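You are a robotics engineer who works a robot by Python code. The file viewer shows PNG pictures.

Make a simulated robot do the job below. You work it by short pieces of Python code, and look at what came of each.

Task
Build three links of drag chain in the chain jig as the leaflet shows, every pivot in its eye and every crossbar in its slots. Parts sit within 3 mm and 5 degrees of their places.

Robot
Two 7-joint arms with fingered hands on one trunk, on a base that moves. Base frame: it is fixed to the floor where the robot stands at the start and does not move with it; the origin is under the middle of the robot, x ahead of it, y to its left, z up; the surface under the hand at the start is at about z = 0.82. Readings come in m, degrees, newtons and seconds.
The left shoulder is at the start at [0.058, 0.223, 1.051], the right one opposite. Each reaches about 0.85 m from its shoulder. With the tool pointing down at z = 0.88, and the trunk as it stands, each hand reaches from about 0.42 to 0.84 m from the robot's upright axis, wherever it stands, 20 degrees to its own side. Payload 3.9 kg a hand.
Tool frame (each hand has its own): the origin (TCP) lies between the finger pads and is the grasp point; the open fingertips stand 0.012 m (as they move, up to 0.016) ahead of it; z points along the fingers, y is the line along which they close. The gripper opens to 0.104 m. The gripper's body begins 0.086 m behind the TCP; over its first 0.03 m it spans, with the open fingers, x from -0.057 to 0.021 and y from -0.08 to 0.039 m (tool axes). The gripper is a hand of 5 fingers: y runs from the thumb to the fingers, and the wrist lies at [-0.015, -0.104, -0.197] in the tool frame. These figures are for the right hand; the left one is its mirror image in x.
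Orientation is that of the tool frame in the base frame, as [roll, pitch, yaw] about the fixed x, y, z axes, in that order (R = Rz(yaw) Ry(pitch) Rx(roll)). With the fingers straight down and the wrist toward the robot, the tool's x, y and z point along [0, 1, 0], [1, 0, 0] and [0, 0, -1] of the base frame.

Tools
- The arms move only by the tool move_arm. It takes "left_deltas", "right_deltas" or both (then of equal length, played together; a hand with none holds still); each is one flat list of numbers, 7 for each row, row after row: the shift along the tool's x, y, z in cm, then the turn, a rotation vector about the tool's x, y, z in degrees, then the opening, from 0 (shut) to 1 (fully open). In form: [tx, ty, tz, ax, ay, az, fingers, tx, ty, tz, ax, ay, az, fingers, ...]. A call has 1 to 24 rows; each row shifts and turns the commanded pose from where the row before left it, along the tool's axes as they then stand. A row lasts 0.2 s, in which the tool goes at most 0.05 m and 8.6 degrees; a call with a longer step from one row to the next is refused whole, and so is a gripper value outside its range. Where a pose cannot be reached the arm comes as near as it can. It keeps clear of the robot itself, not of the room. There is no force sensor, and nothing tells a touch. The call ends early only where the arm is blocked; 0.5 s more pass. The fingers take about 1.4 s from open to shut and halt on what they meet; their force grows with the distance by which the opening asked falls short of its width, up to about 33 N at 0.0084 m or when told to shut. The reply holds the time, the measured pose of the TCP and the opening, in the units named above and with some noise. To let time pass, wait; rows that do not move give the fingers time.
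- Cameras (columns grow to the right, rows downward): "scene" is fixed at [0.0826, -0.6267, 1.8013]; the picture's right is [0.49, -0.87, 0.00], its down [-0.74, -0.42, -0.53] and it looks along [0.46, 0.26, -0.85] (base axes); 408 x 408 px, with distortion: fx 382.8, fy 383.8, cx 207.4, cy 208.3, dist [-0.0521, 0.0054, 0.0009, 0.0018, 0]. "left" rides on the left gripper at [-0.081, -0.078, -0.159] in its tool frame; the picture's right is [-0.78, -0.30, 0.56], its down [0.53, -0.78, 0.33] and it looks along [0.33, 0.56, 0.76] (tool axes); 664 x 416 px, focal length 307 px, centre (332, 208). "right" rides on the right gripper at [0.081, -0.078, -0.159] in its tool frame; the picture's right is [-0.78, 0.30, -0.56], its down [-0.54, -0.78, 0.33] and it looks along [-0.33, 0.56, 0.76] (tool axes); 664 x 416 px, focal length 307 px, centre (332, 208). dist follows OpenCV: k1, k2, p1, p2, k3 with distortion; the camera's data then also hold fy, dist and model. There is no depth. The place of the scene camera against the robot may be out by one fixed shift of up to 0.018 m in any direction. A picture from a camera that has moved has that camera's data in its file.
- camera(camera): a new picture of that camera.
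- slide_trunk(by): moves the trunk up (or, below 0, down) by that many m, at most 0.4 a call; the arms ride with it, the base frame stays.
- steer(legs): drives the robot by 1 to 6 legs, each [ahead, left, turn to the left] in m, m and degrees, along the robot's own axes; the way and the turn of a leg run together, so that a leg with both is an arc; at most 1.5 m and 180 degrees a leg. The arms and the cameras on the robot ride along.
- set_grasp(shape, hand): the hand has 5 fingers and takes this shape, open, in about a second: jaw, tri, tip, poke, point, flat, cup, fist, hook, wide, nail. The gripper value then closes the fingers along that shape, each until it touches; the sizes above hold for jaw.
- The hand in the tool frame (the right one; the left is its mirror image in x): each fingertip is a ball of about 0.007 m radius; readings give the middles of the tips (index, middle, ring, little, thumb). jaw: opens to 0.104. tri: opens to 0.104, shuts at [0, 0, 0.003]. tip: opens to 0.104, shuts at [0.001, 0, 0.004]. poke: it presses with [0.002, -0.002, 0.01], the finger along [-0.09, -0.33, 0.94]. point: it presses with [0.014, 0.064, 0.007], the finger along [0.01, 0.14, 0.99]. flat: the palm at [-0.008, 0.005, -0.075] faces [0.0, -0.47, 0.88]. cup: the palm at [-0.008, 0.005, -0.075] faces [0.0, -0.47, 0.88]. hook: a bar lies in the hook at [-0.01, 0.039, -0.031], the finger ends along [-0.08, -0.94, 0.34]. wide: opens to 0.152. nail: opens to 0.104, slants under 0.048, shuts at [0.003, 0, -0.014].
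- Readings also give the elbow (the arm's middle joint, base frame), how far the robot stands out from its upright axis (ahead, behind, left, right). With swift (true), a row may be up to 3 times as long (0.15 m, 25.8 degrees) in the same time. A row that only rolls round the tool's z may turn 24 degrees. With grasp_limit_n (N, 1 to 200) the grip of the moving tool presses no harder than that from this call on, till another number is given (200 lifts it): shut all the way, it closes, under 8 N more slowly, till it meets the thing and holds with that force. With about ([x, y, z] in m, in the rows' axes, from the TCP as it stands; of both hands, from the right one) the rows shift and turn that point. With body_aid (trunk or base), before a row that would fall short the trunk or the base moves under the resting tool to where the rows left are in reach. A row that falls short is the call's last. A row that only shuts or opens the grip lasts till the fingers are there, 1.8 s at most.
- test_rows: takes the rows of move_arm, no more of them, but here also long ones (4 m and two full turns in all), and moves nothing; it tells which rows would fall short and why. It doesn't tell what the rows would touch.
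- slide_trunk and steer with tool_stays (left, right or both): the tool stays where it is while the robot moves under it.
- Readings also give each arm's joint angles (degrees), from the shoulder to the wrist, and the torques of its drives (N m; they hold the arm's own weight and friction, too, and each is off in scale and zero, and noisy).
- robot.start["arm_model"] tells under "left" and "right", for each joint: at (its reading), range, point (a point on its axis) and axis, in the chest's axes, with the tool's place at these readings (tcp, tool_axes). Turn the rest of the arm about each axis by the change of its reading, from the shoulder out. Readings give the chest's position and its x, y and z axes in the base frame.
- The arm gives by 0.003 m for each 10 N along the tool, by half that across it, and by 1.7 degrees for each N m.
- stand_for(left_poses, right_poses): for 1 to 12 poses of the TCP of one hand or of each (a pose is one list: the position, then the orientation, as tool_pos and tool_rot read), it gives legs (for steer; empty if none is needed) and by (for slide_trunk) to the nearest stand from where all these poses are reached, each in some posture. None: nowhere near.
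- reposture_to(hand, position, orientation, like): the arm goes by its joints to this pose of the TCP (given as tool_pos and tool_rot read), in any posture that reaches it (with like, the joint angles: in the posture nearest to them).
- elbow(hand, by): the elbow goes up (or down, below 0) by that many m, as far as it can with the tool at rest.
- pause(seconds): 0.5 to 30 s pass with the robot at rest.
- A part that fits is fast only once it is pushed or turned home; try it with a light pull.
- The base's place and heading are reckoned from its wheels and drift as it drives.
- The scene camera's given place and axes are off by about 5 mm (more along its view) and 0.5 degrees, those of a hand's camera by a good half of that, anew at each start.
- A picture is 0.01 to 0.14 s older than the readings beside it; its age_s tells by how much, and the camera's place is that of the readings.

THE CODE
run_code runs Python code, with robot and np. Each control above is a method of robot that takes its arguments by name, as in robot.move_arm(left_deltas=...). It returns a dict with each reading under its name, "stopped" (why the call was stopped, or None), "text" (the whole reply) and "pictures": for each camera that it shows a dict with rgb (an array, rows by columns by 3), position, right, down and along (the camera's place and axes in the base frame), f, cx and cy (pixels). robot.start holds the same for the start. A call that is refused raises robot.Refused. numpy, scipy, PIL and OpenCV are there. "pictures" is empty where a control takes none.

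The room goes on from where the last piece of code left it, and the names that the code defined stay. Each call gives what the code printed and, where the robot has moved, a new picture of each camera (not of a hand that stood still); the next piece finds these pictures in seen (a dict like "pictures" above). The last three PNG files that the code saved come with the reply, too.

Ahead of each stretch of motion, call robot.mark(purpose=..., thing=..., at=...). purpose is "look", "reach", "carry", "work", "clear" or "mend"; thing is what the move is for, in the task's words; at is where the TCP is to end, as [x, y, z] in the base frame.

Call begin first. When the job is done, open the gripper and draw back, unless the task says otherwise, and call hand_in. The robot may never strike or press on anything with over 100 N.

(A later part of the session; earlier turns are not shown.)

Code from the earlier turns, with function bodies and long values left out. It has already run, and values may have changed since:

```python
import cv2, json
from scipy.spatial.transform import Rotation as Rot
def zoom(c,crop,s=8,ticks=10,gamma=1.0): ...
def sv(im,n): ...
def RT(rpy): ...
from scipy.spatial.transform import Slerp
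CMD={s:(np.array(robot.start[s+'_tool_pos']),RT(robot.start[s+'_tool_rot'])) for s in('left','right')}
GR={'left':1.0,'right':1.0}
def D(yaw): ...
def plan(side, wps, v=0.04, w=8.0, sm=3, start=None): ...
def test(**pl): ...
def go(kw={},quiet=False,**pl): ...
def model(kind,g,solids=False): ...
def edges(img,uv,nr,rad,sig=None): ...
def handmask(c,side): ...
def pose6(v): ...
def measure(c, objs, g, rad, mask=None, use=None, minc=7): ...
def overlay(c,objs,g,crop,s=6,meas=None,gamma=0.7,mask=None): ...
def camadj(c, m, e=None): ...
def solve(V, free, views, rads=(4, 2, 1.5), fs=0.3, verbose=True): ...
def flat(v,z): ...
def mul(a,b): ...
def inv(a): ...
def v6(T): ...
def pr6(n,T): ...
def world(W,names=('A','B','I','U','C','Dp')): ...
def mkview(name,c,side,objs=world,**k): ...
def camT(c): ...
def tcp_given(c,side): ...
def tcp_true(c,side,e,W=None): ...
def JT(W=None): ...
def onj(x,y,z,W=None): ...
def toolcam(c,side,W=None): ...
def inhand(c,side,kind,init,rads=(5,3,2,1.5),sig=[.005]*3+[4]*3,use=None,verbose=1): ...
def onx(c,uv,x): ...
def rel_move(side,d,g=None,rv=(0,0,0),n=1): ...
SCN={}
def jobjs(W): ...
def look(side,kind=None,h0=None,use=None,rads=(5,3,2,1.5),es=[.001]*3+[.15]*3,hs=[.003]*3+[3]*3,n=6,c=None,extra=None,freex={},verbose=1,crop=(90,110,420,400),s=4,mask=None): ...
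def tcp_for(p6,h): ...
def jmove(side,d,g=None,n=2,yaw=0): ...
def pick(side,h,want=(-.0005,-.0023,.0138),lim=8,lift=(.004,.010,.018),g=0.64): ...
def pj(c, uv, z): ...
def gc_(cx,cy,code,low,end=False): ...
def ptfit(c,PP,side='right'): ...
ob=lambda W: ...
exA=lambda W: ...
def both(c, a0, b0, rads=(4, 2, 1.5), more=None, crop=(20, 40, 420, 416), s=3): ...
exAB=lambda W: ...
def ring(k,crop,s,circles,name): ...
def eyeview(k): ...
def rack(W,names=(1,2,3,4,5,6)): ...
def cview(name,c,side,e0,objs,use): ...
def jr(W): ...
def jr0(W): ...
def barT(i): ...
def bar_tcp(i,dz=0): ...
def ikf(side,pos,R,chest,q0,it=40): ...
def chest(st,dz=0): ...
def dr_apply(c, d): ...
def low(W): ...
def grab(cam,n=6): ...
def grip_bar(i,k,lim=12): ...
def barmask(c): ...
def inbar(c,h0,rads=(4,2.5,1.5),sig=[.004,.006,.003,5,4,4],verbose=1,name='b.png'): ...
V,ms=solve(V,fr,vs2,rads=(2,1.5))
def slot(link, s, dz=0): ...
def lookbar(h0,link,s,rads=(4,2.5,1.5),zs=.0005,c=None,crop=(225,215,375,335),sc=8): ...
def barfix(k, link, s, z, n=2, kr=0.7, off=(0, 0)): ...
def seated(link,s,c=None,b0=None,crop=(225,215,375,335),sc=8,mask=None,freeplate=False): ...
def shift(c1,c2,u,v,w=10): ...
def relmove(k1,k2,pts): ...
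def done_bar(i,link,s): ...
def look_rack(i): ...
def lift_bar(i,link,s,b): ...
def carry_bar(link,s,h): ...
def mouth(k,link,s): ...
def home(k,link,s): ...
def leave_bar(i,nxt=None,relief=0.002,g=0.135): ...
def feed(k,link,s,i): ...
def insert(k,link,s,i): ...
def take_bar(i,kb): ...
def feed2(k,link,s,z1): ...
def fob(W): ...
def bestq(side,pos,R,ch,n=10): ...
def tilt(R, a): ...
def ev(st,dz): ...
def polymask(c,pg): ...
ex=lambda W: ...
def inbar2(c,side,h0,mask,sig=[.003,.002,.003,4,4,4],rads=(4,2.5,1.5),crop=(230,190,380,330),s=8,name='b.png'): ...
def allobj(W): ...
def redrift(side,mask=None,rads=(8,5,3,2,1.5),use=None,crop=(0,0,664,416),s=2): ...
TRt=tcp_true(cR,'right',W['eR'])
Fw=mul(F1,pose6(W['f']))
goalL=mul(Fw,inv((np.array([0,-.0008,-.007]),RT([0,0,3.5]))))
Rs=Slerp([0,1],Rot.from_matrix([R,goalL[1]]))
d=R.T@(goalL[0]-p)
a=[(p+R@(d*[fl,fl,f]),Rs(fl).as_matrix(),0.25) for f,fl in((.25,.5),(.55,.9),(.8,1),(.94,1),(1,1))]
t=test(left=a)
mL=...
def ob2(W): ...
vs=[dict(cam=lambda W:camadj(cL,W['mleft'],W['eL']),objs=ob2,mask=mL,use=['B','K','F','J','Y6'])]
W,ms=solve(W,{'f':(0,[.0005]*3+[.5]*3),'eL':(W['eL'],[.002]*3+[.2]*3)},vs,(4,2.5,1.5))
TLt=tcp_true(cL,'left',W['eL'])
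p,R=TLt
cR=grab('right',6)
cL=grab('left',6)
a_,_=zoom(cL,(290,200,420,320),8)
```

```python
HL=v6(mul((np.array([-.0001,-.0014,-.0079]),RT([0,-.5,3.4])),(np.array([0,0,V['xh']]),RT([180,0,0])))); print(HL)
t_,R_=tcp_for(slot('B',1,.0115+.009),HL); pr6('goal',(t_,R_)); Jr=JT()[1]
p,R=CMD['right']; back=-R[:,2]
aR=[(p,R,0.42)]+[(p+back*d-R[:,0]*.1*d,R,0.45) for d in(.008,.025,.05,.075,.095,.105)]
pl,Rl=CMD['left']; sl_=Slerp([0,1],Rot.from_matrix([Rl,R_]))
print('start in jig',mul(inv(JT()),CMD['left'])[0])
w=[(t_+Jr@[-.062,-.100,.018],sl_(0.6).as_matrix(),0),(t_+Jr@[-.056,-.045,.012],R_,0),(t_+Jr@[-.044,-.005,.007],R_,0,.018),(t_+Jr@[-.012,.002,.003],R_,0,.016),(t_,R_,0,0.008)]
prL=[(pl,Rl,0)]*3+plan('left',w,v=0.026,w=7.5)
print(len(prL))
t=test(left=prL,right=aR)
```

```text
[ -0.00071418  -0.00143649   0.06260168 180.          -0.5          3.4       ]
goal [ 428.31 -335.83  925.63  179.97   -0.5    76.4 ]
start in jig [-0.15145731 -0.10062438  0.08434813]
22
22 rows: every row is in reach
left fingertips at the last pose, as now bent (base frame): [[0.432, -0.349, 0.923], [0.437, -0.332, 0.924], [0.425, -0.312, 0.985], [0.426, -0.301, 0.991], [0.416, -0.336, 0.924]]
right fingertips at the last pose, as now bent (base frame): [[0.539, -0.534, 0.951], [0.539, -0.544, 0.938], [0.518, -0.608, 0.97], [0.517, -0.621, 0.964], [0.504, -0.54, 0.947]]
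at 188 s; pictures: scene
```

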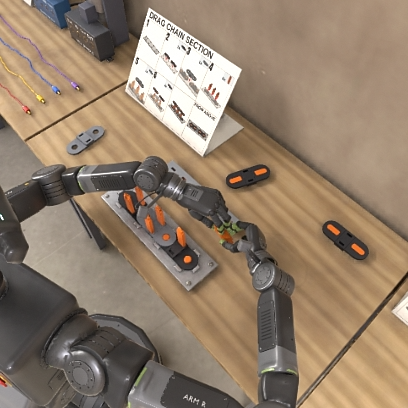

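```python
def handpts(side,gap):
    s=1 if side=='right' else -1; h=gap/2; o=[]
    ch=lambda pts,r:[o.append((np.array(a)*(1-f)+np.array(b)*f,r)) for a,b in zip(pts[:-1],pts[1:]) for f in(0,.33,.66,1)]
    ch([(0,-h-.007,.003),(0,-h-.016,-.015),(0,-.02-.6*h-.01,-.04)],.009); ch([(0,-.03-.6*h,-.04),(0,-.042,-.09)],.016)
    for x in(.0085,-.0085): ch([(s*x,h+.007,.004),(s*x,h+.019,-.012),(s*x,.8*h+.027,-.035),(s*x,.028,-.09)],.009)
    for x in(-.025,-.04): ch([(s*x,-.006,-.06),(s*x,.02,-.05),(s*x,.028,-.09)],.009)
    ch([(-s*.015,.015,-.1),(-s*.015,-.104,-.197)],.036); o.append((np.array([s*.081,-.078,-.159]),.03))
    return np.array([a for a,_ in o]),np.array([r for _,r in o])
def boxd(X,T,lo,hi):
    q=(X-T[0])@T[1]; return np.linalg.norm(np.maximum(0,np.maximum(np.array(lo)-q,q-np.array(hi))),axis=1)
def clear(side,ps,gap,extra=None,skip=()):
    P,rad=handpts(side,gap); out=[]
    if extra is not None: P=np.r_[P,extra]; rad=np.r_[rad,np.zeros(len(extra))]
    for p,R,*_ in ps:
        X=p+P@R.T; out.append(min((round(1000*(boxd(X,mul(JT(),pose6(v)),[-.012,-.0045,0],[.012,.0045,.082])-rad).min()),n) for n,(k_,v) in SCN.items() if k_=='X' and n not in skip))
    return out
barpts=np.array([(x,y,z) for x in(-.012,.012) for y in(-.0045,.0045) for z in(-.02,0,.03,.063,.074)])
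cl=clear('left',prL,.009,barpts); print(cl); print([round(1000*((p+R@[0,0,.074])[2]-.8425)) for p,R,_ in prL])
if min(cl)[0]>=3:
    robot.mark(purpose='carry',thing='crossbar 5 (picked up again)',at=tcp_for(slot('B',1),HL)[0].tolist()); r=go(left=prL,right=aR)
```

```text
[(39, 'Y6'), (39, 'Y6'), (39, 'Y6'), (38, 'Y6'), (36, 'Y6'), (33, 'Y6'), (33, 'Y6'), (35, 'Y6'), (39, 'Y6'), (43, 'Y6'), (46, 'Y6'), (44, 'Y6'), (40, 'Y6'), (35, 'Y6'), (27, 'Y6'), (20, 'Y6'), (15, 'Y6'), (10, 'Y6'), (8, 'Y6'), (7, 'Y6'), (6, 'Y6'), (5, 'Y6')]
[8, 8, 8, 9, 11, 14, 17, 20, 24, 26, 27, 26, 24, 22, 20, 19, 17, 15, 13, 11, 10, 9]
t 193.4 stopped None
left [0.4256, -0.338, 0.9287] [179.7, 0.2, 76.6] err mm [-2.7 -2.2  3.1] deg [-0.7 -0.1  0.2] gap 0.0033
  q [115.6, -5.6, -88.1, 104.5, 68.1, -90.7, 97.5] tq [14.44, 1.23, 5.13, -0.82, -0.66, 0.05, -0.03]
  tips [[-0.0087, 0.0079, 0.005], [0.0091, 0.0097, 0.0033], [0.0247, -0.0035, -0.0651], [0.0379, -0.0054, -0.071], [-0.0012, -0.0107, 0.0035]]
right [0.5208, -0.5439, 0.9475] [-179.8, -50.0, 90.7] err mm [-2.2 -2.   2.2] deg [ 0.   0.2 -0.1] gap 0.0464
  q [-26.8, 89.1, 39.8, 99.0, 133.3, -49.9, 9.9] tq [7.56, 12.31, 8.12, -0.53, 0.59, 0.6, 0.01]
  tips [[0.008, 0.0301, 0.0042], [-0.009, 0.0307, 0.0037], [-0.0255, -0.0067, -0.0551], [-0.036, -0.008, -0.0618], [0.0001, -0.0309, 0.0037]]
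at 193 s; pictures: scene, right, left
```

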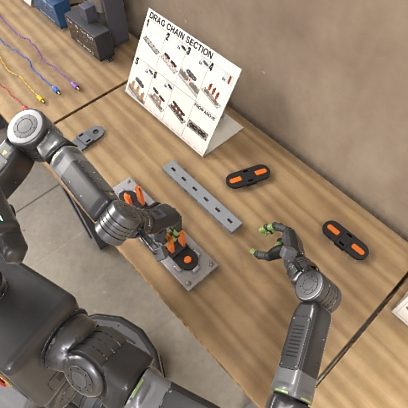

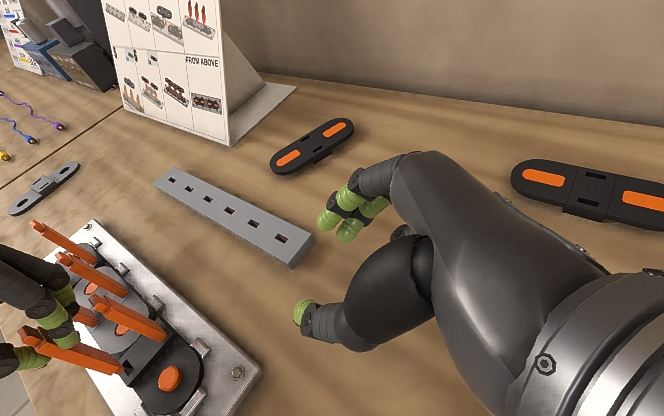

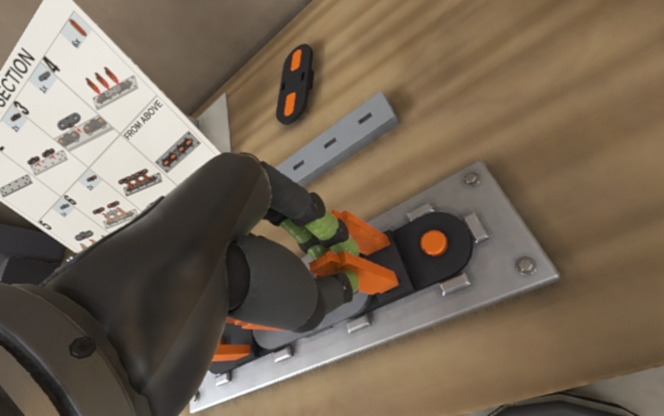

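```python
mLb=polymask(seen['left'],[(0,264),(52,268),(104,220),(164,186),(224,147),(259,149),(299,160),(324,190),(350,225),(361,245),(360,256),(346,250),(326,251),(309,262),(315,275),(335,272),(350,268),(360,278),(360,292),(352,302),(329,312),(319,327),(294,333),(232,318),(219,370),(189,416),(0,416)])
EB={'eR':np.zeros(6),'eL':np.zeros(6)}
def twobar(b0,mRp=[(0,235),(50,255),(80,300),(85,345),(70,352),(50,335),(20,328),(15,338),(50,358),(45,368),(0,385)],zs=.004,rads=(5,3,2,1.5),cR=None,cL=None):
    cR=cR or grab('right',8); cL=cL or grab('left',8); Ts=mul(JT(),pose6(slot('B',1)))
    mR=polymask(cR,[(664,264),(612,268),(560,220),(500,186),(440,147),(405,149),(365,160),(340,185),(318,210),(312,232),(335,252),(358,252),(348,285),(340,294),(315,288),(290,296),(290,325),(310,340),(345,352),(370,355),(432,322),(445,370),(475,416),(664,416)]); cv2.fillPoly(mR,[np.array(mRp,np.int32)],1)
    W=dict(V); W['x']=np.array(b0,float); W['eR']=EB['eR'].copy(); W['eL']=EB['eL'].copy()
    def ob(W):
        o=allobj(W); o['H']=('X',mul(Ts,pose6(W['x']))); return o
    vs=[dict(cam=lambda W:camadj(cR,W['mright'],W['eR']),objs=ob,mask=mR,use=['A','B','I','K','H','C']),dict(cam=lambda W:camadj(cL,W['mleft'],W['eL']),objs=ob,mask=mLb,use=['B','I','A','K','H','C'])]
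    W,ms=solve(W,{'x':(W['x'],[.003,.003,zs,3,3,3]),'eR':(W['eR'],[.002]*3+[.15]*3),'eL':(W['eL'],[.002]*3+[.15]*3)},vs,rads)
    EB['eR']=W['eR'];EB['eL']=W['eL']; TL=tcp_true(cL,'left',W['eL']); rel=pose6(W['x']); tip=rel[0]+rel[1]@[0,0,-V['xth']]
    H=mul(inv(TL),mul(Ts,rel)); pr6('tcp',TL); pr6('in hand',H); print('tip',np.round(tip*1000,2))
    sv(overlay(vs[0]['cam'](W),ob(W),W,(10,290,200,416),7,ms[0]),'r.png'); sv(overlay(vs[1]['cam'](W),ob(W),W,(300,200,490,320),7,ms[1]),'l.png')
    CMD['left']=TL
    return dict(cR=cR,cL=cL,T=TL,H=H,rel=rel,tip=tip,x=W['x'],W=W)
b0=v6(mul(inv(mul(JT(),pose6(slot('B',1)))),mul(CMD['left'],pose6(HL))))
EB['eL']=np.array([-.001,.002,.003,-.2,.1,-.1]); EB['eR']=np.array([.001,0,.0015,.1,.1,-.1])
kk=twobar(b0,rads=(7,5,3,2,1.5))
```

```text
None {'A': (89, 0.28), 'B': (181, 0.24), 'I': (156, 0.22), 'K': (150, 0.11), 'C': (262, 0.13), 'H': (92, 0.29)}
None {'A': (75, 0.39), 'B': (163, 0.16), 'I': (98, 0.25), 'K': (68, 1.1), 'C': (248, 0.25), 'H': (82, 0.26)}
x [-0.9   1.7  19.59  0.8   1.55  1.5 ] +- [0.16 0.08 0.2  0.11 0.16 0.41]
eR [-0.69 -0.84  1.73  0.05  0.02 -0.12] +- [0.25 0.37 0.17 0.04 0.04 0.03]
eL [-1.91  1.58  3.84  0.35 -0.05 -0.12] +- [0.36 0.26 0.2  0.04 0.06 0.04]
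tcp [ 427.77 -335.68  925.75  179.24    0.29   76.54]
in hand [  -0.66   -3.45   63.6  -178.43   -1.29    2.02]
tip [-1.22  1.86  8.11]
at 193 s; pictures: r.png, l.png
```

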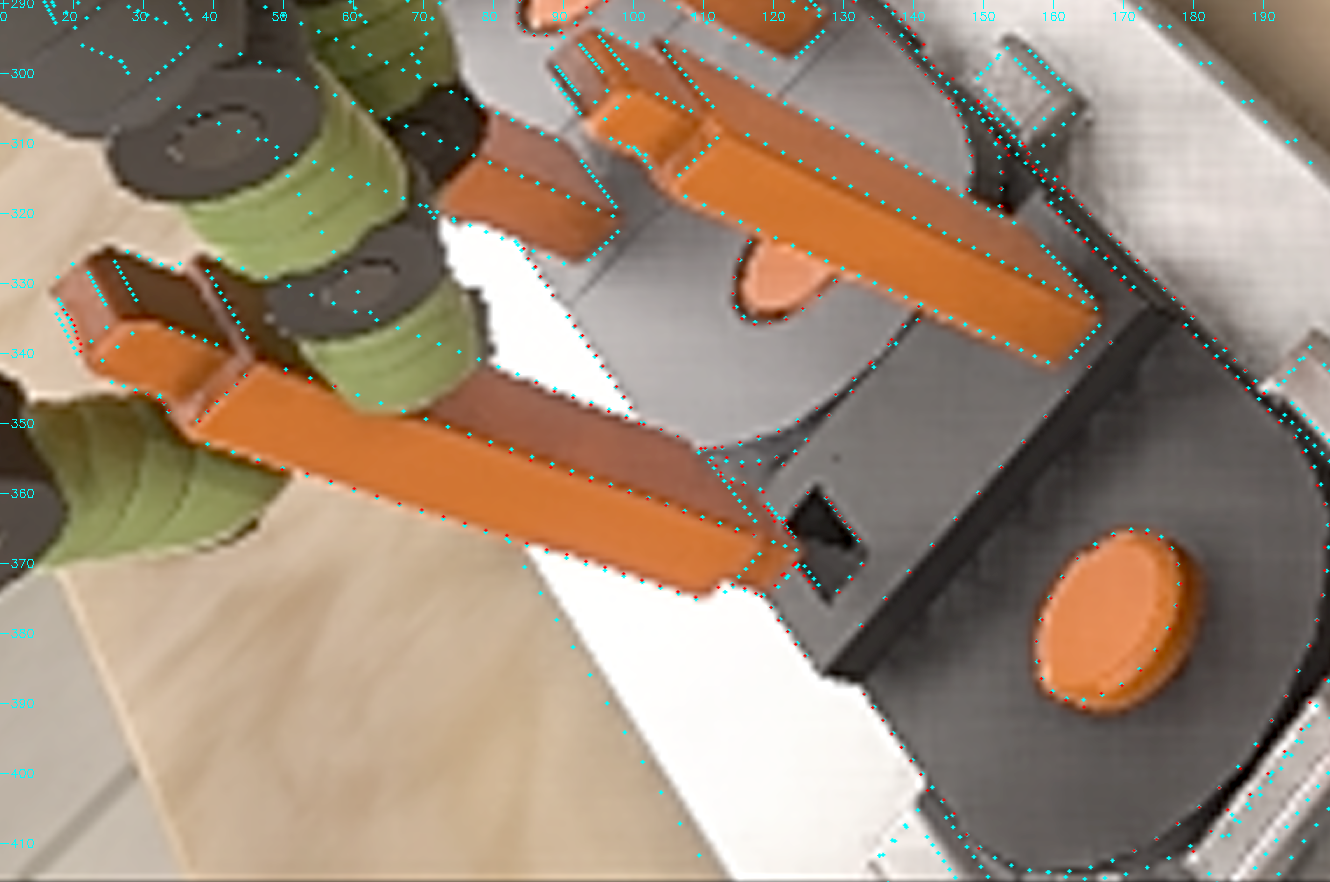

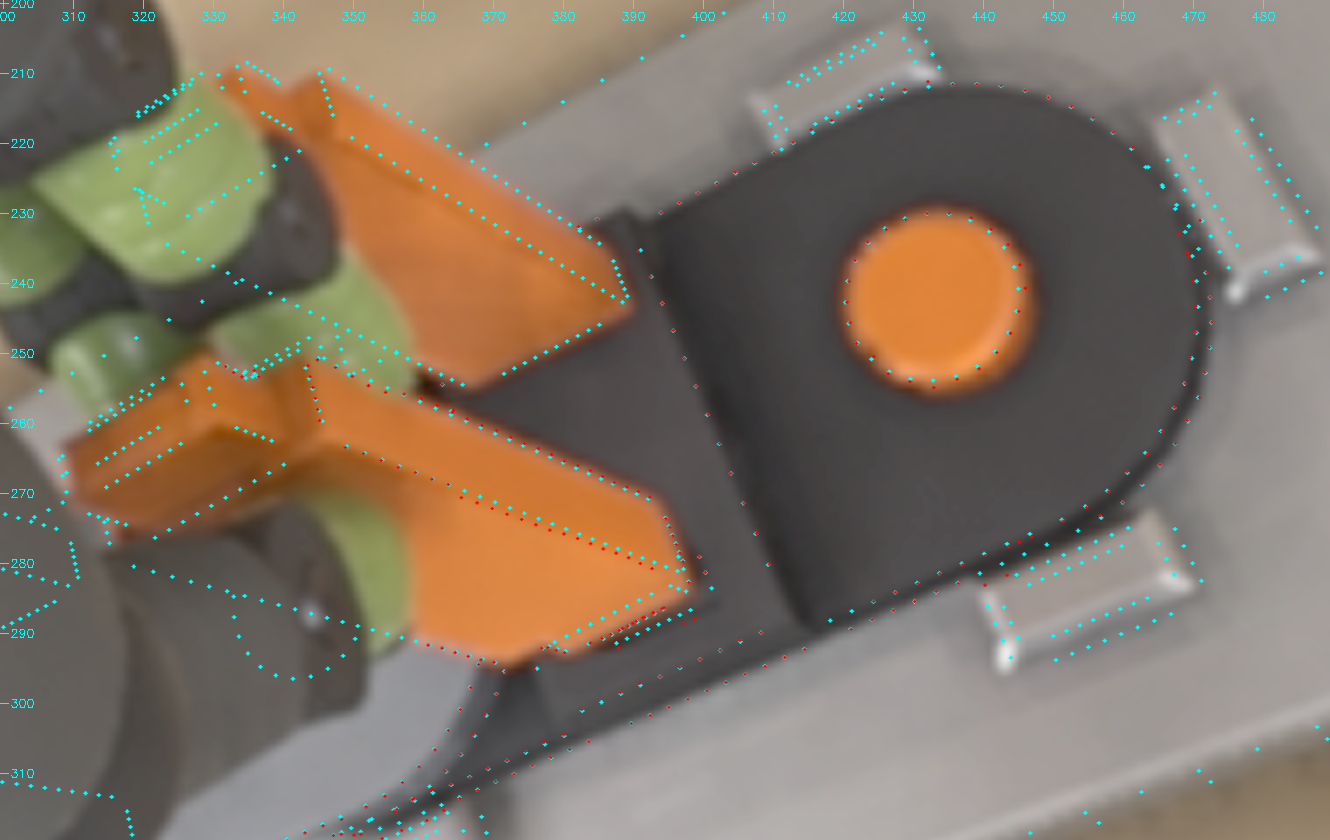

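```python
def barfixL(k,z,n=2,kr=0.8,off=(0,0)):
    Ts=mul(JT(),pose6(slot('B',1))); rv=-kr*Rot.from_matrix(k['rel'][1]).as_rotvec(); tipw=Ts[0]+Ts[1]@k['tip']; goal=Ts[0]+Ts[1]@[off[0],off[1],z]; p,R=CMD['left']; o=[]
    for j in range(1,n+1):
        Q=Rot.from_rotvec(Ts[1]@rv*j/n).as_matrix(); o.append((tipw+(goal-tipw)*j/n+Q@(p-tipw),Q@R,0))
    return o
r=go(left=barfixL(kk,.0022,n=3,off=0.2*kk['tip'][:2]))
kk=twobar([0,0,.0137,0,0,0])
```

```text
t 194.4 stopped None
left [0.4266, -0.34, 0.9204] [178.9, -1.3, 75.5] err mm [-1.6 -3.4  0.5] deg [0.4 0.2 0.2] gap 0.0033
  q [115.6, -6.5, -89.3, 104.3, 67.2, -90.7, 96.8] tq [14.49, 1.49, 5.28, -0.57, -0.64, 0.03, -0.08]
  tips [[-0.0092, 0.0068, 0.0048], [0.0091, 0.0097, 0.0033], [0.0247, -0.0035, -0.0651], [0.0379, -0.0054, -0.071], [-0.0005, -0.0113, 0.0029]]
None {'A': (90, 0.36), 'B': (174, 0.21), 'I': (147, 0.2), 'K': (150, 0.12), 'C': (261, 0.13), 'H': (103, 0.28)}
None {'A': (77, 0.3), 'B': (171, 0.16), 'I': (98, 0.23), 'K': (61, 1.11), 'C': (252, 0.24), 'H': (85, 0.28)}
x [-0.22  0.62 12.57  0.09 -0.09 -0.21] +- [0.16 0.08 0.18 0.1  0.15 0.36]
eR [-0.58 -0.91  1.7   0.05  0.01 -0.12] +- [0.26 0.38 0.17 0.05 0.04 0.03]
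eL [-1.73  1.35  4.37  0.4  -0.06 -0.11] +- [0.34 0.23 0.19 0.04 0.06 0.03]
tcp [ 427.78 -337.04  918.78  178.5    -1.37   75.46]
in hand [  -0.61   -3.5    63.62 -178.47   -1.35    2.64]
tip [-0.2   0.64  1.08]
at 194 s; pictures: scene, left, r.png, l.png
```

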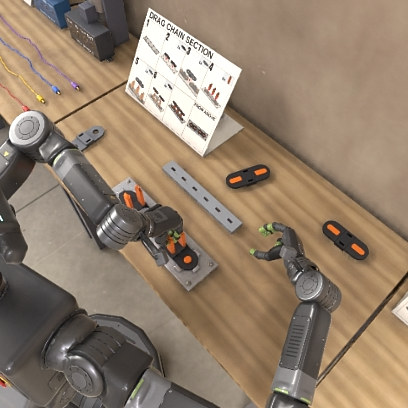

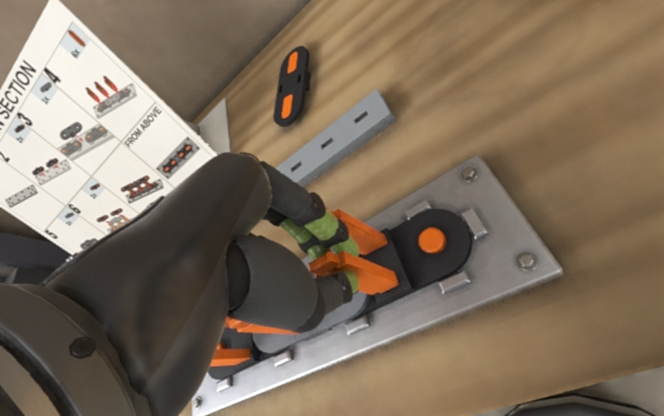

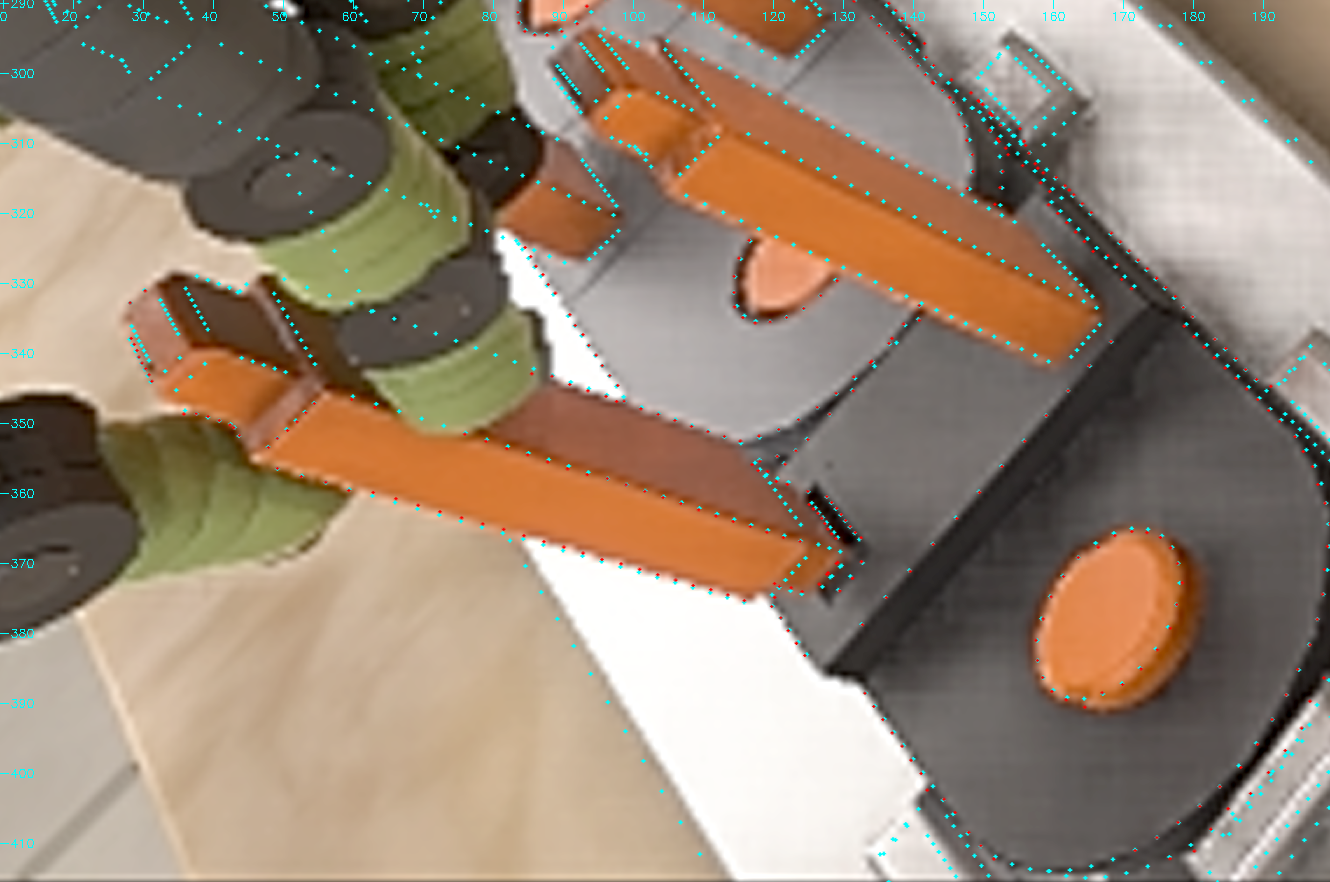

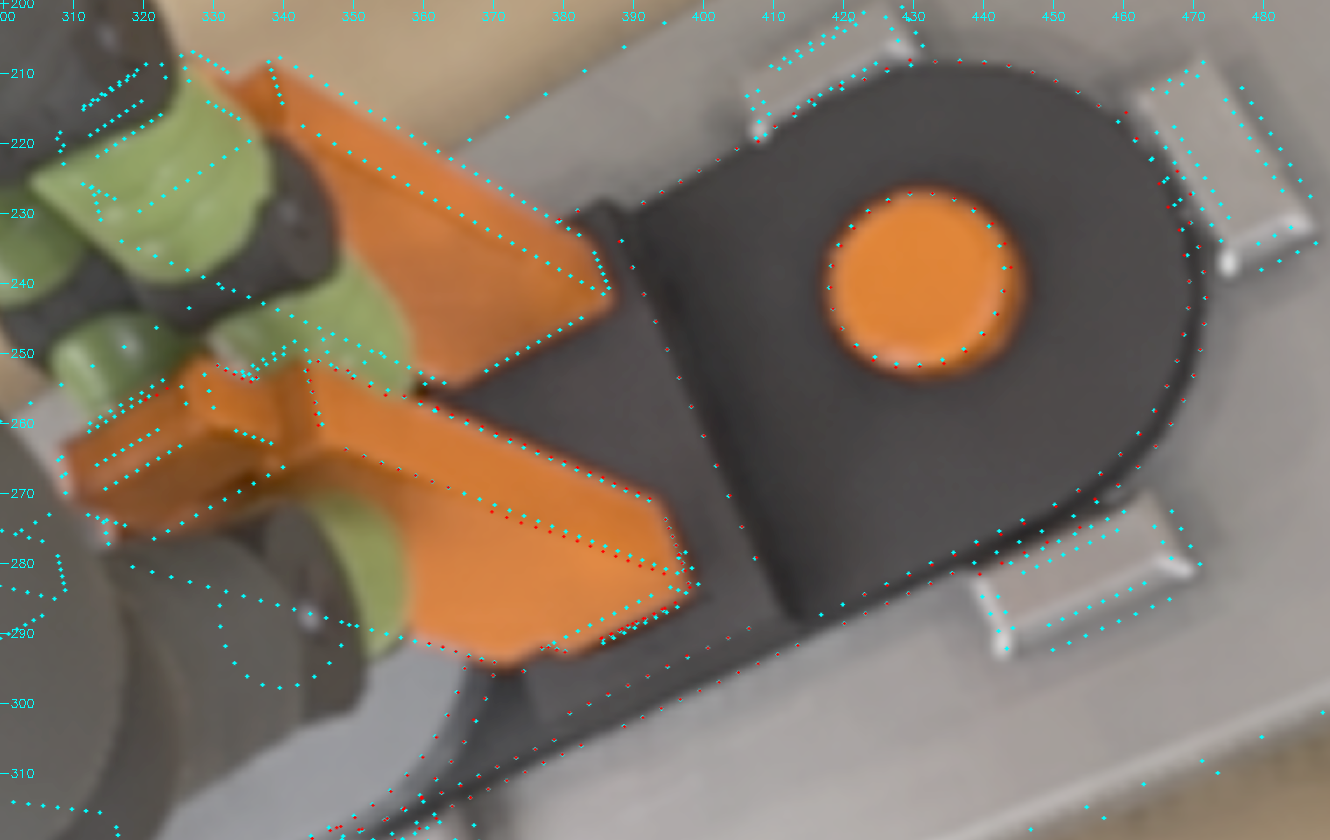

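```python
z0=kk['T'][0][2]
a=jmove('left',[.0001,-.0005,-.0008],n=1); p,R=a[-1][:2]; a+=[(p-[0,0,z],R,0) for z in(.002,.004,.006)]
r=go(left=a); kk=twobar([0,0,.006,0,0,0]); print('hand went down',1000*(z0-kk['T'][0][2]))
```

```text
t 195.7 stopped None
left [0.4266, -0.3387, 0.9154] [178.9, -1.2, 75.5] err mm [-1.7 -1.6  3.4] deg [-0.1  0.4  0.1] gap 0.0032
  q [114.8, -6.3, -90.0, 104.8, 66.4, -90.3, 97.2] tq [13.54, 0.34, 4.45, -0.34, -0.71, 0.07, -0.02]
  tips [[-0.0092, 0.0068, 0.0048], [0.0091, 0.0097, 0.0033], [0.0247, -0.0035, -0.0651], [0.0379, -0.0054, -0.071], [-0.0005, -0.0113, 0.0029]]
None {'A': (87, 0.3), 'B': (172, 0.23), 'I': (141, 0.29), 'K': (149, 0.12), 'C': (261, 0.13), 'H': (88, 0.27)}
None {'A': (70, 0.32), 'B': (160, 0.15), 'I': (95, 0.24), 'K': (61, 1.2), 'C': (251, 0.24), 'H': (77, 0.27)}
x [ 0.4   0.37  5.58  0.03  1.08 -0.1 ] +- [0.17 0.11 0.19 0.11 0.17 0.36]
eR [-0.79 -0.87  1.81  0.05  0.04 -0.13] +- [0.27 0.38 0.18 0.05 0.04 0.03]
eL [-0.8   1.04  3.42  0.4  -0.08 -0.13] +- [0.33 0.22 0.19 0.04 0.06 0.03]
tcp [ 428.52 -335.44  911.97  178.53   -1.21   75.47]
in hand [  -1.55   -3.5    63.77 -178.56   -2.35    2.52]
tip [ 0.18  0.38 -5.91]
hand went down 6.8150046187996915
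at 196 s; pictures: scene, left, r.png, l.png
```

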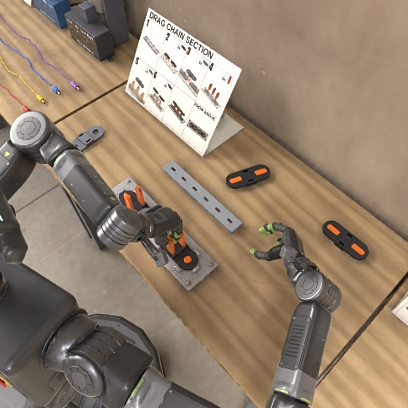

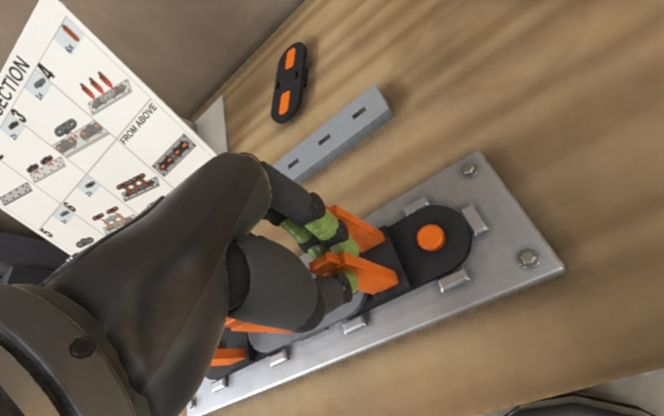

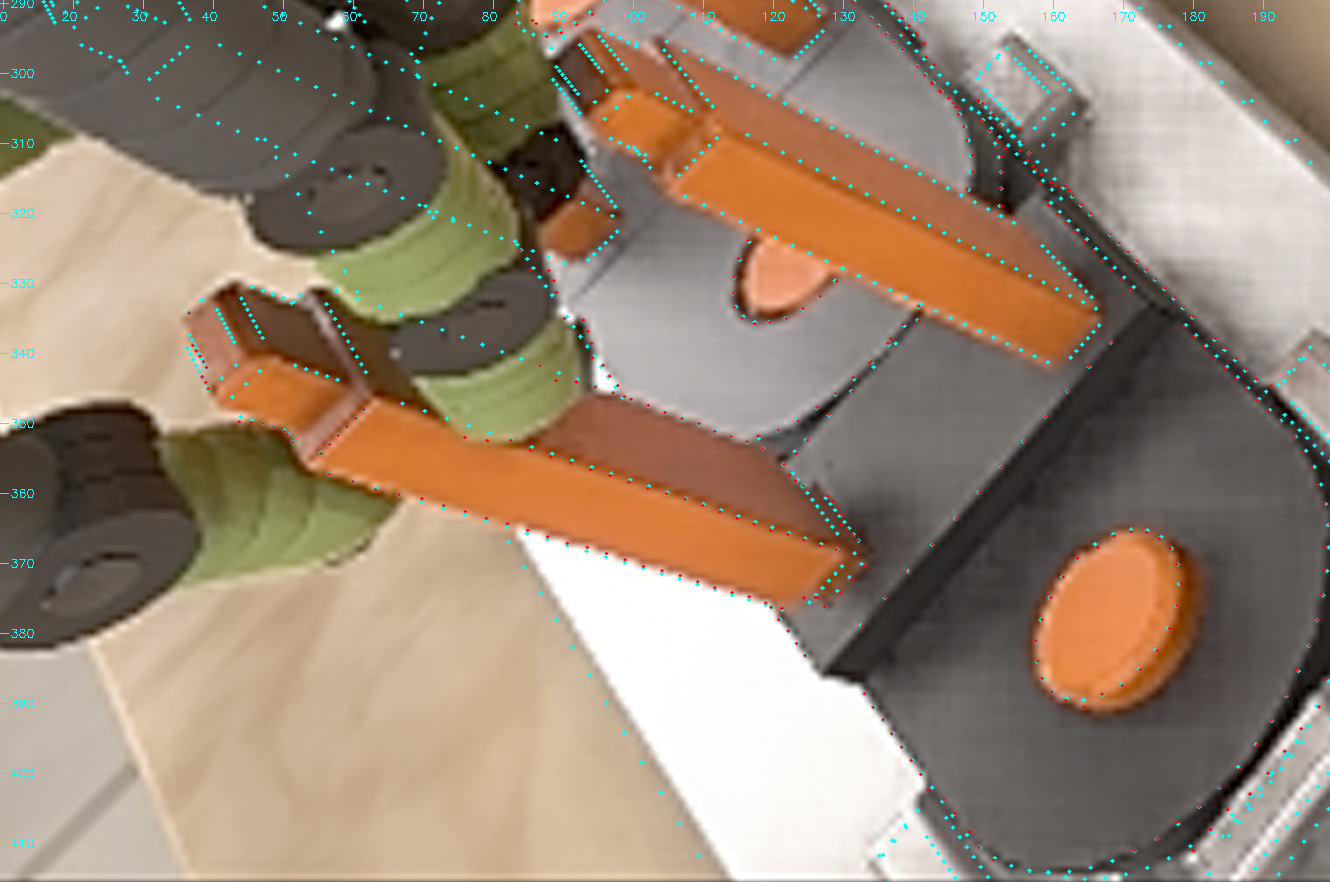

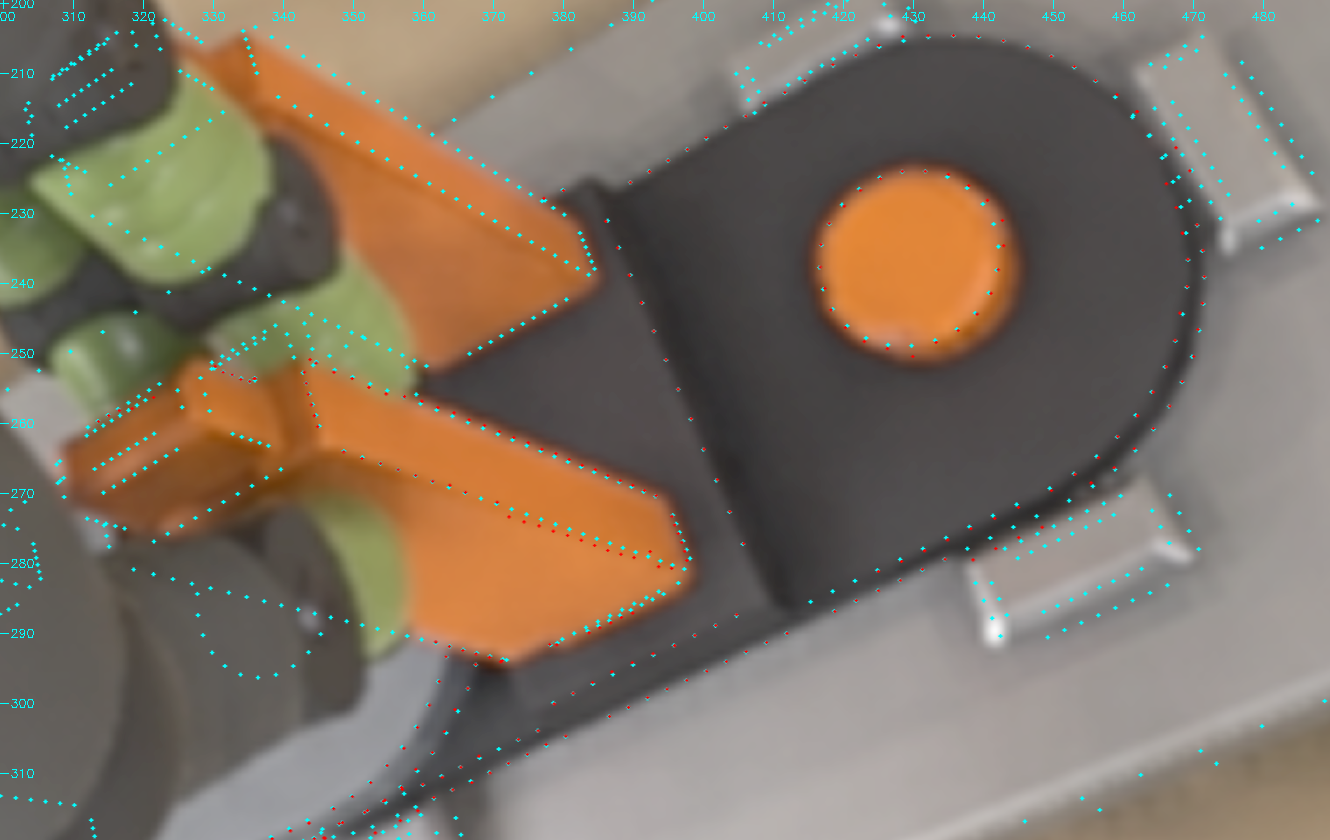

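```python
z0=kk['T'][0][2]
robot.mark(purpose='work',thing='crossbar 5: press home',at=(kk['T'][0]-[0,0,.0056]).tolist())
r=go(left=jmove('left',[-.0006,0,-.0080],n=4)); kk=twobar([0,0,.0,0,0,0]); print('hand went down',1000*(z0-kk['T'][0][2]))
```

```text
t 196.7 stopped None
left [0.4269, -0.3402, 0.9076] [178.8, -1.2, 75.5] err mm [-1.4 -4.2  3.6] deg [0.1 0.3 0. ] gap 0.0033
  q [114.2, -6.6, -90.7, 104.8, 65.5, -90.0, 97.7] tq [13.52, 1.2, 4.05, -0.69, -0.62, 0.24, -0.09]
  tips [[-0.0092, 0.0068, 0.0048], [0.0091, 0.0097, 0.0033], [0.0247, -0.0035, -0.0651], [0.0379, -0.0054, -0.071], [-0.0005, -0.0113, 0.0029]]
None {'A': (89, 0.22), 'B': (161, 0.24), 'I': (130, 0.24), 'K': (147, 0.09), 'C': (262, 0.13), 'H': (84, 0.24)}
None {'A': (63, 0.26), 'B': (156, 0.2), 'I': (96, 0.26), 'K': (61, 1.29), 'C': (253, 0.25), 'H': (69, 0.24)}
x [-0.26 -0.06 -1.35 -0.    0.39 -0.4 ] +- [0.2  0.13 0.2  0.12 0.2  0.38]
eR [-0.89 -0.6   1.79  0.08  0.05 -0.12] +- [0.28 0.38 0.18 0.05 0.04 0.03]
eL [-0.86  2.1   3.69  0.34 -0.08 -0.19] +- [0.33 0.22 0.19 0.04 0.06 0.03]
tcp [ 428.5  -336.92  905.05  178.46   -1.28   75.48]
in hand [  -0.87   -3.53   63.8  -178.53   -1.75    2.84]
tip [ -0.34  -0.06 -12.84]
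hand went down 6.914686544614246
at 197 s; pictures: scene, left, r.png, l.png
```

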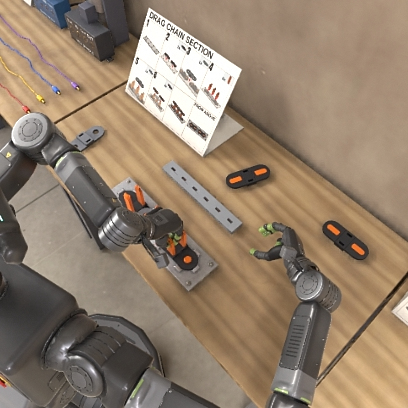

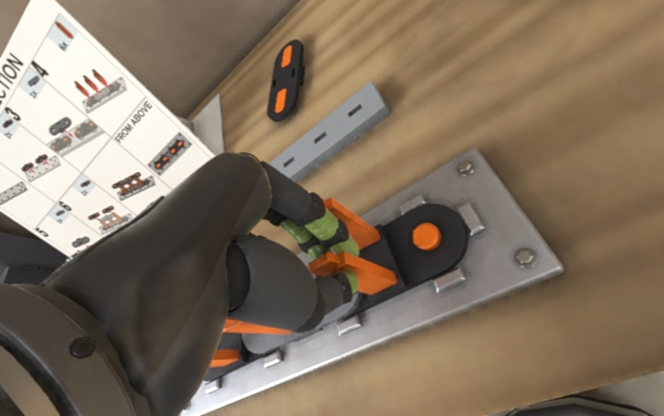

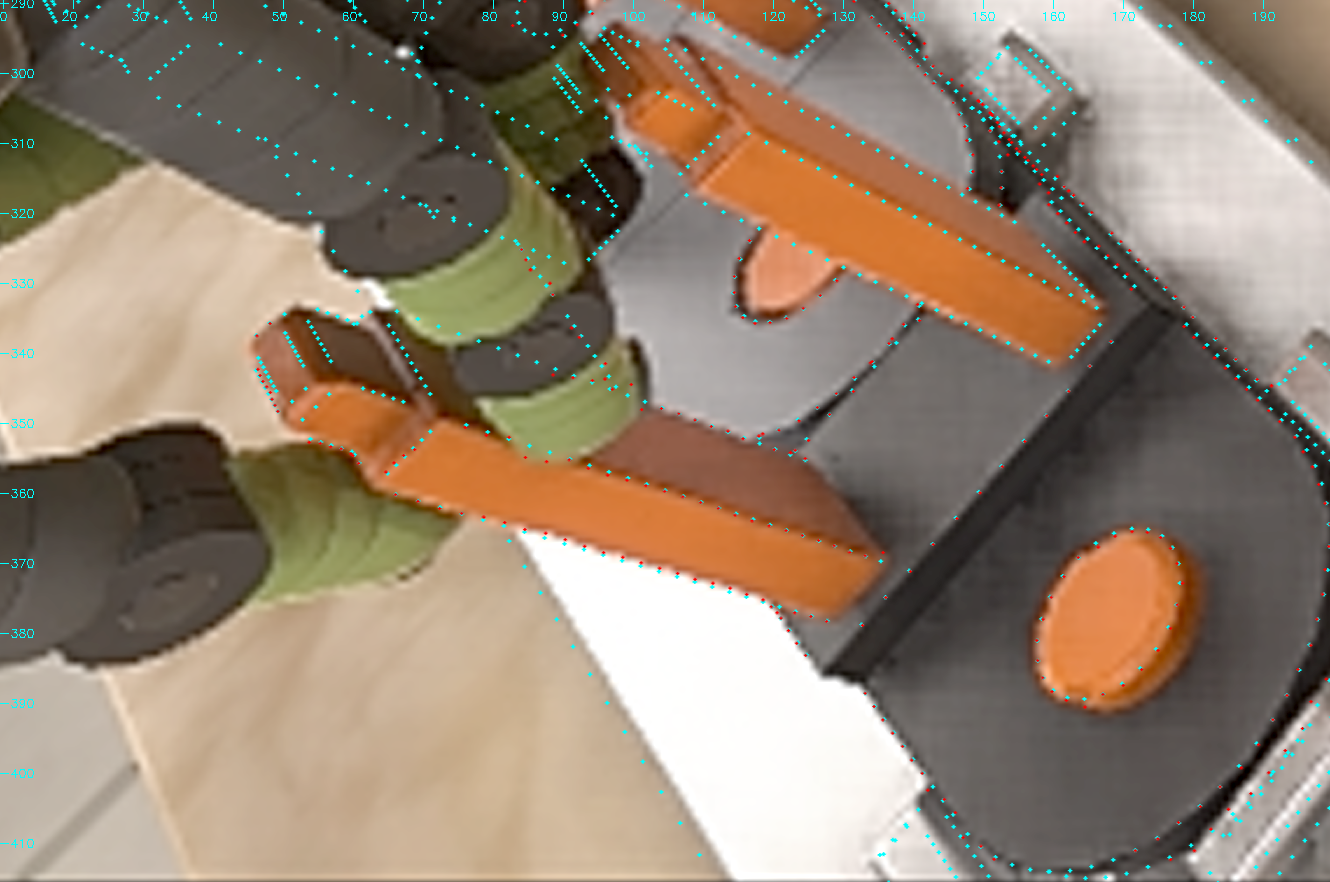

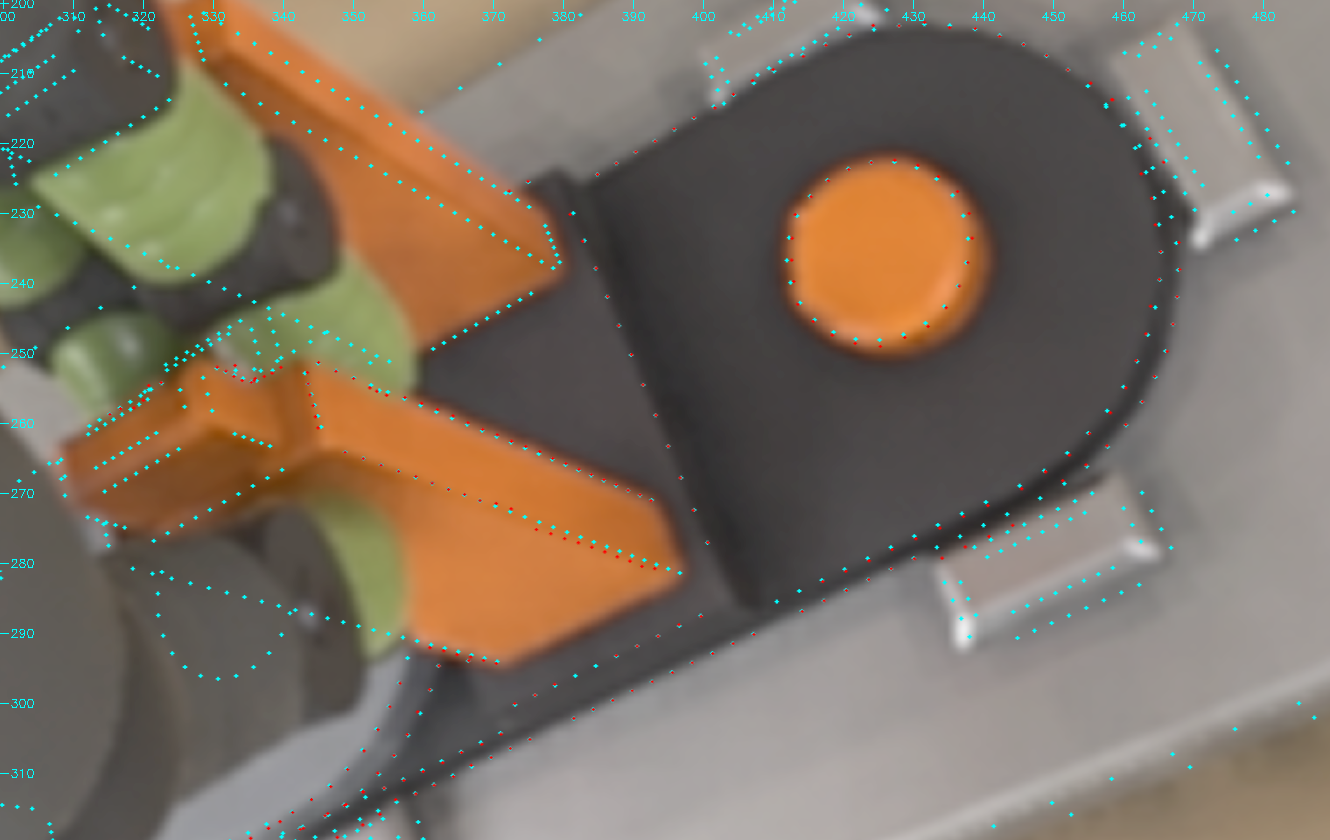

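```python
done_bar(5,'B',1); p,R=CMD['left']; Jr=JT()[1]; g=0.125
p1=p+Jr@[0,.0015,.001]; p2=p+Jr@[0,.003,.0012]
a=[(p1,R,0),(p2,R,g)]+[(p2+[0,0,z],R,g) for z in(.006,.017,.031)]
Uw=flat(V['U'],V['zt']); HU=np.array([0.0005,-.0015,.0135,180,0,0]); TU=mul(Uw,inv(pose6(HU))); pr6('TU',TU)
g0=GR['left']; GR['left']=g
pr=plan('left',[(p2+[0.002,.004,.054],R,0.16,0.022),(np.array([.53,-.13,.975]),D(35),0.5),(TU[0]+[0,-.01,.085],TU[1],0.72),(TU[0]+[0,0,.04],TU[1],0.72,.025)],v=0.045,w=8.2,sm=2,start=(a[-1][0],R)); GR['left']=g0
t=test(left=a+pr[:19]); print(len(pr)); print(clear('left',pr,.04))
if 'every row' in t['text']:
    robot.mark(purpose='clear',thing='crossbar 5',at=a[-1][0].tolist()); r=go(left=a,quiet=True)
    robot.mark(purpose='reach',thing='upper inner plate',at=TU[0].tolist()); r=go(left=pr)
```

```text
TU [633.91 138.54 832.14 180.     0.   -11.8 ]
21 rows: every row is in reach
left fingertips at the last pose, as now bent (base frame): [[0.622, 0.131, 0.868], [0.64, 0.125, 0.869], [0.658, 0.134, 0.937], [0.67, 0.133, 0.943], [0.635, 0.146, 0.87]]
16
[(12, 'Y6'), (23, 'Y6'), (29, 'Y3'), (30, 'Y3'), (34, 'Y2'), (36, 'Y1'), (38, 'Y1'), (59, 'Y1'), (90, 'Y1'), (124, 'Y1'), (161, 'Y1'), (200, 'Y1'), (240, 'Y1'), (263, 'Y1'), (268, 'Y1'), (270, 'Y1')]
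t 202.1 stopped None
left [0.6323, 0.1345, 0.8722] [-180.0, 0.4, -11.7] err mm [-1.6 -4.   0.1] deg [0.1 0.4 0.1] gap 0.0759
  q [94.8, 38.4, -71.4, 43.8, 113.5, -101.3, -91.4] tq [19.55, -1.17, 2.85, 2.04, 0.73, 0.14, -0.07]
  tips [[-0.0088, 0.0439, 0.0042], [0.0076, 0.0437, 0.0041], [0.0252, -0.0064, -0.0551], [0.0363, -0.0078, -0.0624], [0.0002, -0.0447, 0.0032]]
at 202 s; pictures: scene, left
```

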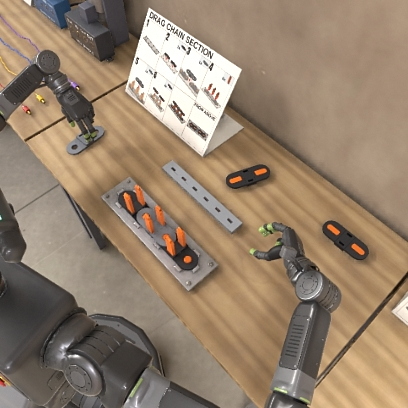

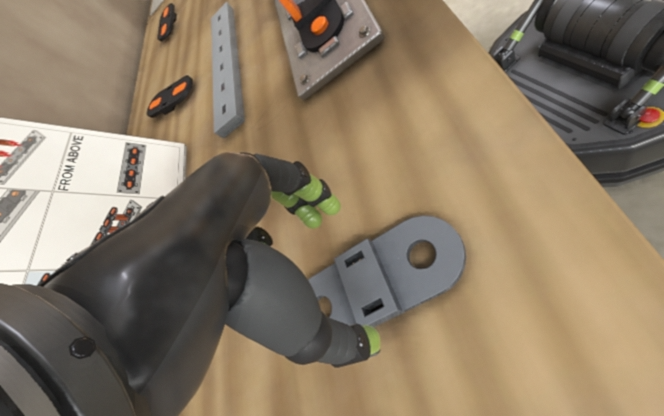

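```python
mLo=polymask(seen['left'],[(0,264),(52,268),(104,220),(164,186),(224,147),(259,149),(305,158),(335,185),(344,210),(320,232),(298,228),(278,232),(285,255),(312,285),(322,312),(345,322),(372,321),(386,335),(383,358),(355,368),(300,370),(232,330),(219,370),(189,416),(0,416)])
def exU(W):
    return {'U':('UI',flat(W['u'],W['zt'])),'K':('K',flat(W['K'],W['zt']+W['kt'])),'C':('UO',flat(W['C'],W['zt']))}
ku=look('left',extra=exU,freex={'u':(V['U'],[.002,.002,1])},use=['U','K','C','A','J'],es=[.003]*3+[.2]*3,rads=(8,5,3,2,1.5),mask=mLo,crop=(664-480,190,664-290,370),s=6)
Uw=flat(ku['W']['u'],V['zt']); hU=mul(inv(ku['T']),Uw); pr6('U in tool',hU)
cR=grab('right',10); S=grab('scene',12)
mR=polymask(cR,[(664,264),(612,268),(560,220),(500,186),(440,147),(405,149),(365,160),(340,185),(318,210),(312,232),(335,252),(358,252),(348,285),(340,294),(315,288),(290,296),(290,325),(310,340),(345,352),(370,355),(432,322),(445,370),(475,416),(664,416)])
W=dict(V); W['eR']=EB['eR'].copy(); W['es']=np.zeros(6); fr={'eR':(W['eR'],[.002]*3+[.15]*3),'es':(0,[.001]*3+[.02]*3)}
for i in range(1,7): W['l%d'%i]=np.zeros(3); fr['l%d'%i]=(0,[1.5,1.5,.0005])
def obl(W):
    o=allobj(W); o.pop('U')
    for i in range(1,7): l=W['l%d'%i]; o['Y%d'%i]=('X',mul(o['Y%d'%i][1],pose6([0,0,l[2],l[0],l[1],0])))
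    return o
vs=[dict(cam=lambda W:camadj(cR,W['mright'],W['eR']),objs=obl,mask=mR,use=['A','B','I','K','C']+['Y%d'%i for i in range(1,7)]),dict(cam=lambda W:camadj(S,W['mscene'],W['es']),objs=obl,mask=np.zeros((408,408),np.uint8),use=['A','B','I','K','C']+['Y%d'%i for i in range(1,7)])]
W,ms=solve(W,fr,vs,(3,2,1.5))
sv(overlay(vs[0]['cam'](W),obl(W),W,(10,205,220,416),6,ms[0]),'r.png'); sv(overlay(vs[1]['cam'](W),obl(W),W,(105,175,215,285),10,ms[1]),'s.png')
```

```text
None {'J': (205, 0.58), 'A': (121, 0.32), 'U': (213, 0.17), 'K': (143, 0.71), 'C': (259, 0.35)}
e [ 0.27  1.59  1.6  -0.2  -0.23  0.42] +- [0.35 0.7  0.33 0.08 0.05 0.04]
u [636.74 140.69 -12.31] +- [0.34 0.37 0.11]
tcp [ 631.54  138.02  872.08 -179.83   -0.14  -11.83]
U in tool [  4.41  -3.52  53.45 179.83  -0.14   0.48]
None {'A': (110, 0.23), 'B': (159, 0.21), 'I': (152, 0.2), 'Y1': (88, 0.17), 'Y2': (90, 0.16), 'Y3': (103, 0.37), 'Y4': (102, 0.37), 'Y6': (101, 0.29), 'Y5': (100, 0.4), 'K': (151, 0.13), 'C': (261, 0.14)}
None {'A': (136, 0.36), 'B': (177, 0.26), 'I': (188, 0.34), 'Y1': (77, 0.17), 'Y2': (76, 0.11), 'Y3': (73, 0.14), 'Y4': (72, 0.21), 'Y6': (76, 0.09), 'Y5': (68, 0.16), 'K': (153, 0.1), 'C': (265, 0.11)}
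eR [-0.7  -1.26  1.73  0.    0.01 -0.14] +- [0.21 0.36 0.16 0.04 0.03 0.02]
es [-0.33  0.11  1.09 -0.    0.    0.  ] +- [0.36 0.37 0.59 0.02 0.02 0.02]
l1 [ 44.87 308.87  -0.  ] +- [ 98.49 410.07   0.  ]
l2 [-211.82   -4.37   -0.  ] +- [117.79 381.16   0.  ]
l3 [ 297.28 -268.97    0.  ] +- [ 95.03 339.73   0.  ]
l4 [ 231.82 -222.23   -0.  ] +- [113.91 346.9    0.  ]
l5 [-354.16 -494.71   -0.  ] +- [122.09 297.79   0.  ]
l6 [-114.44 -420.73   -0.  ] +- [ 95.94 285.78   0.  ]
at 202 s; pictures: l.png, r.png, s.png
```

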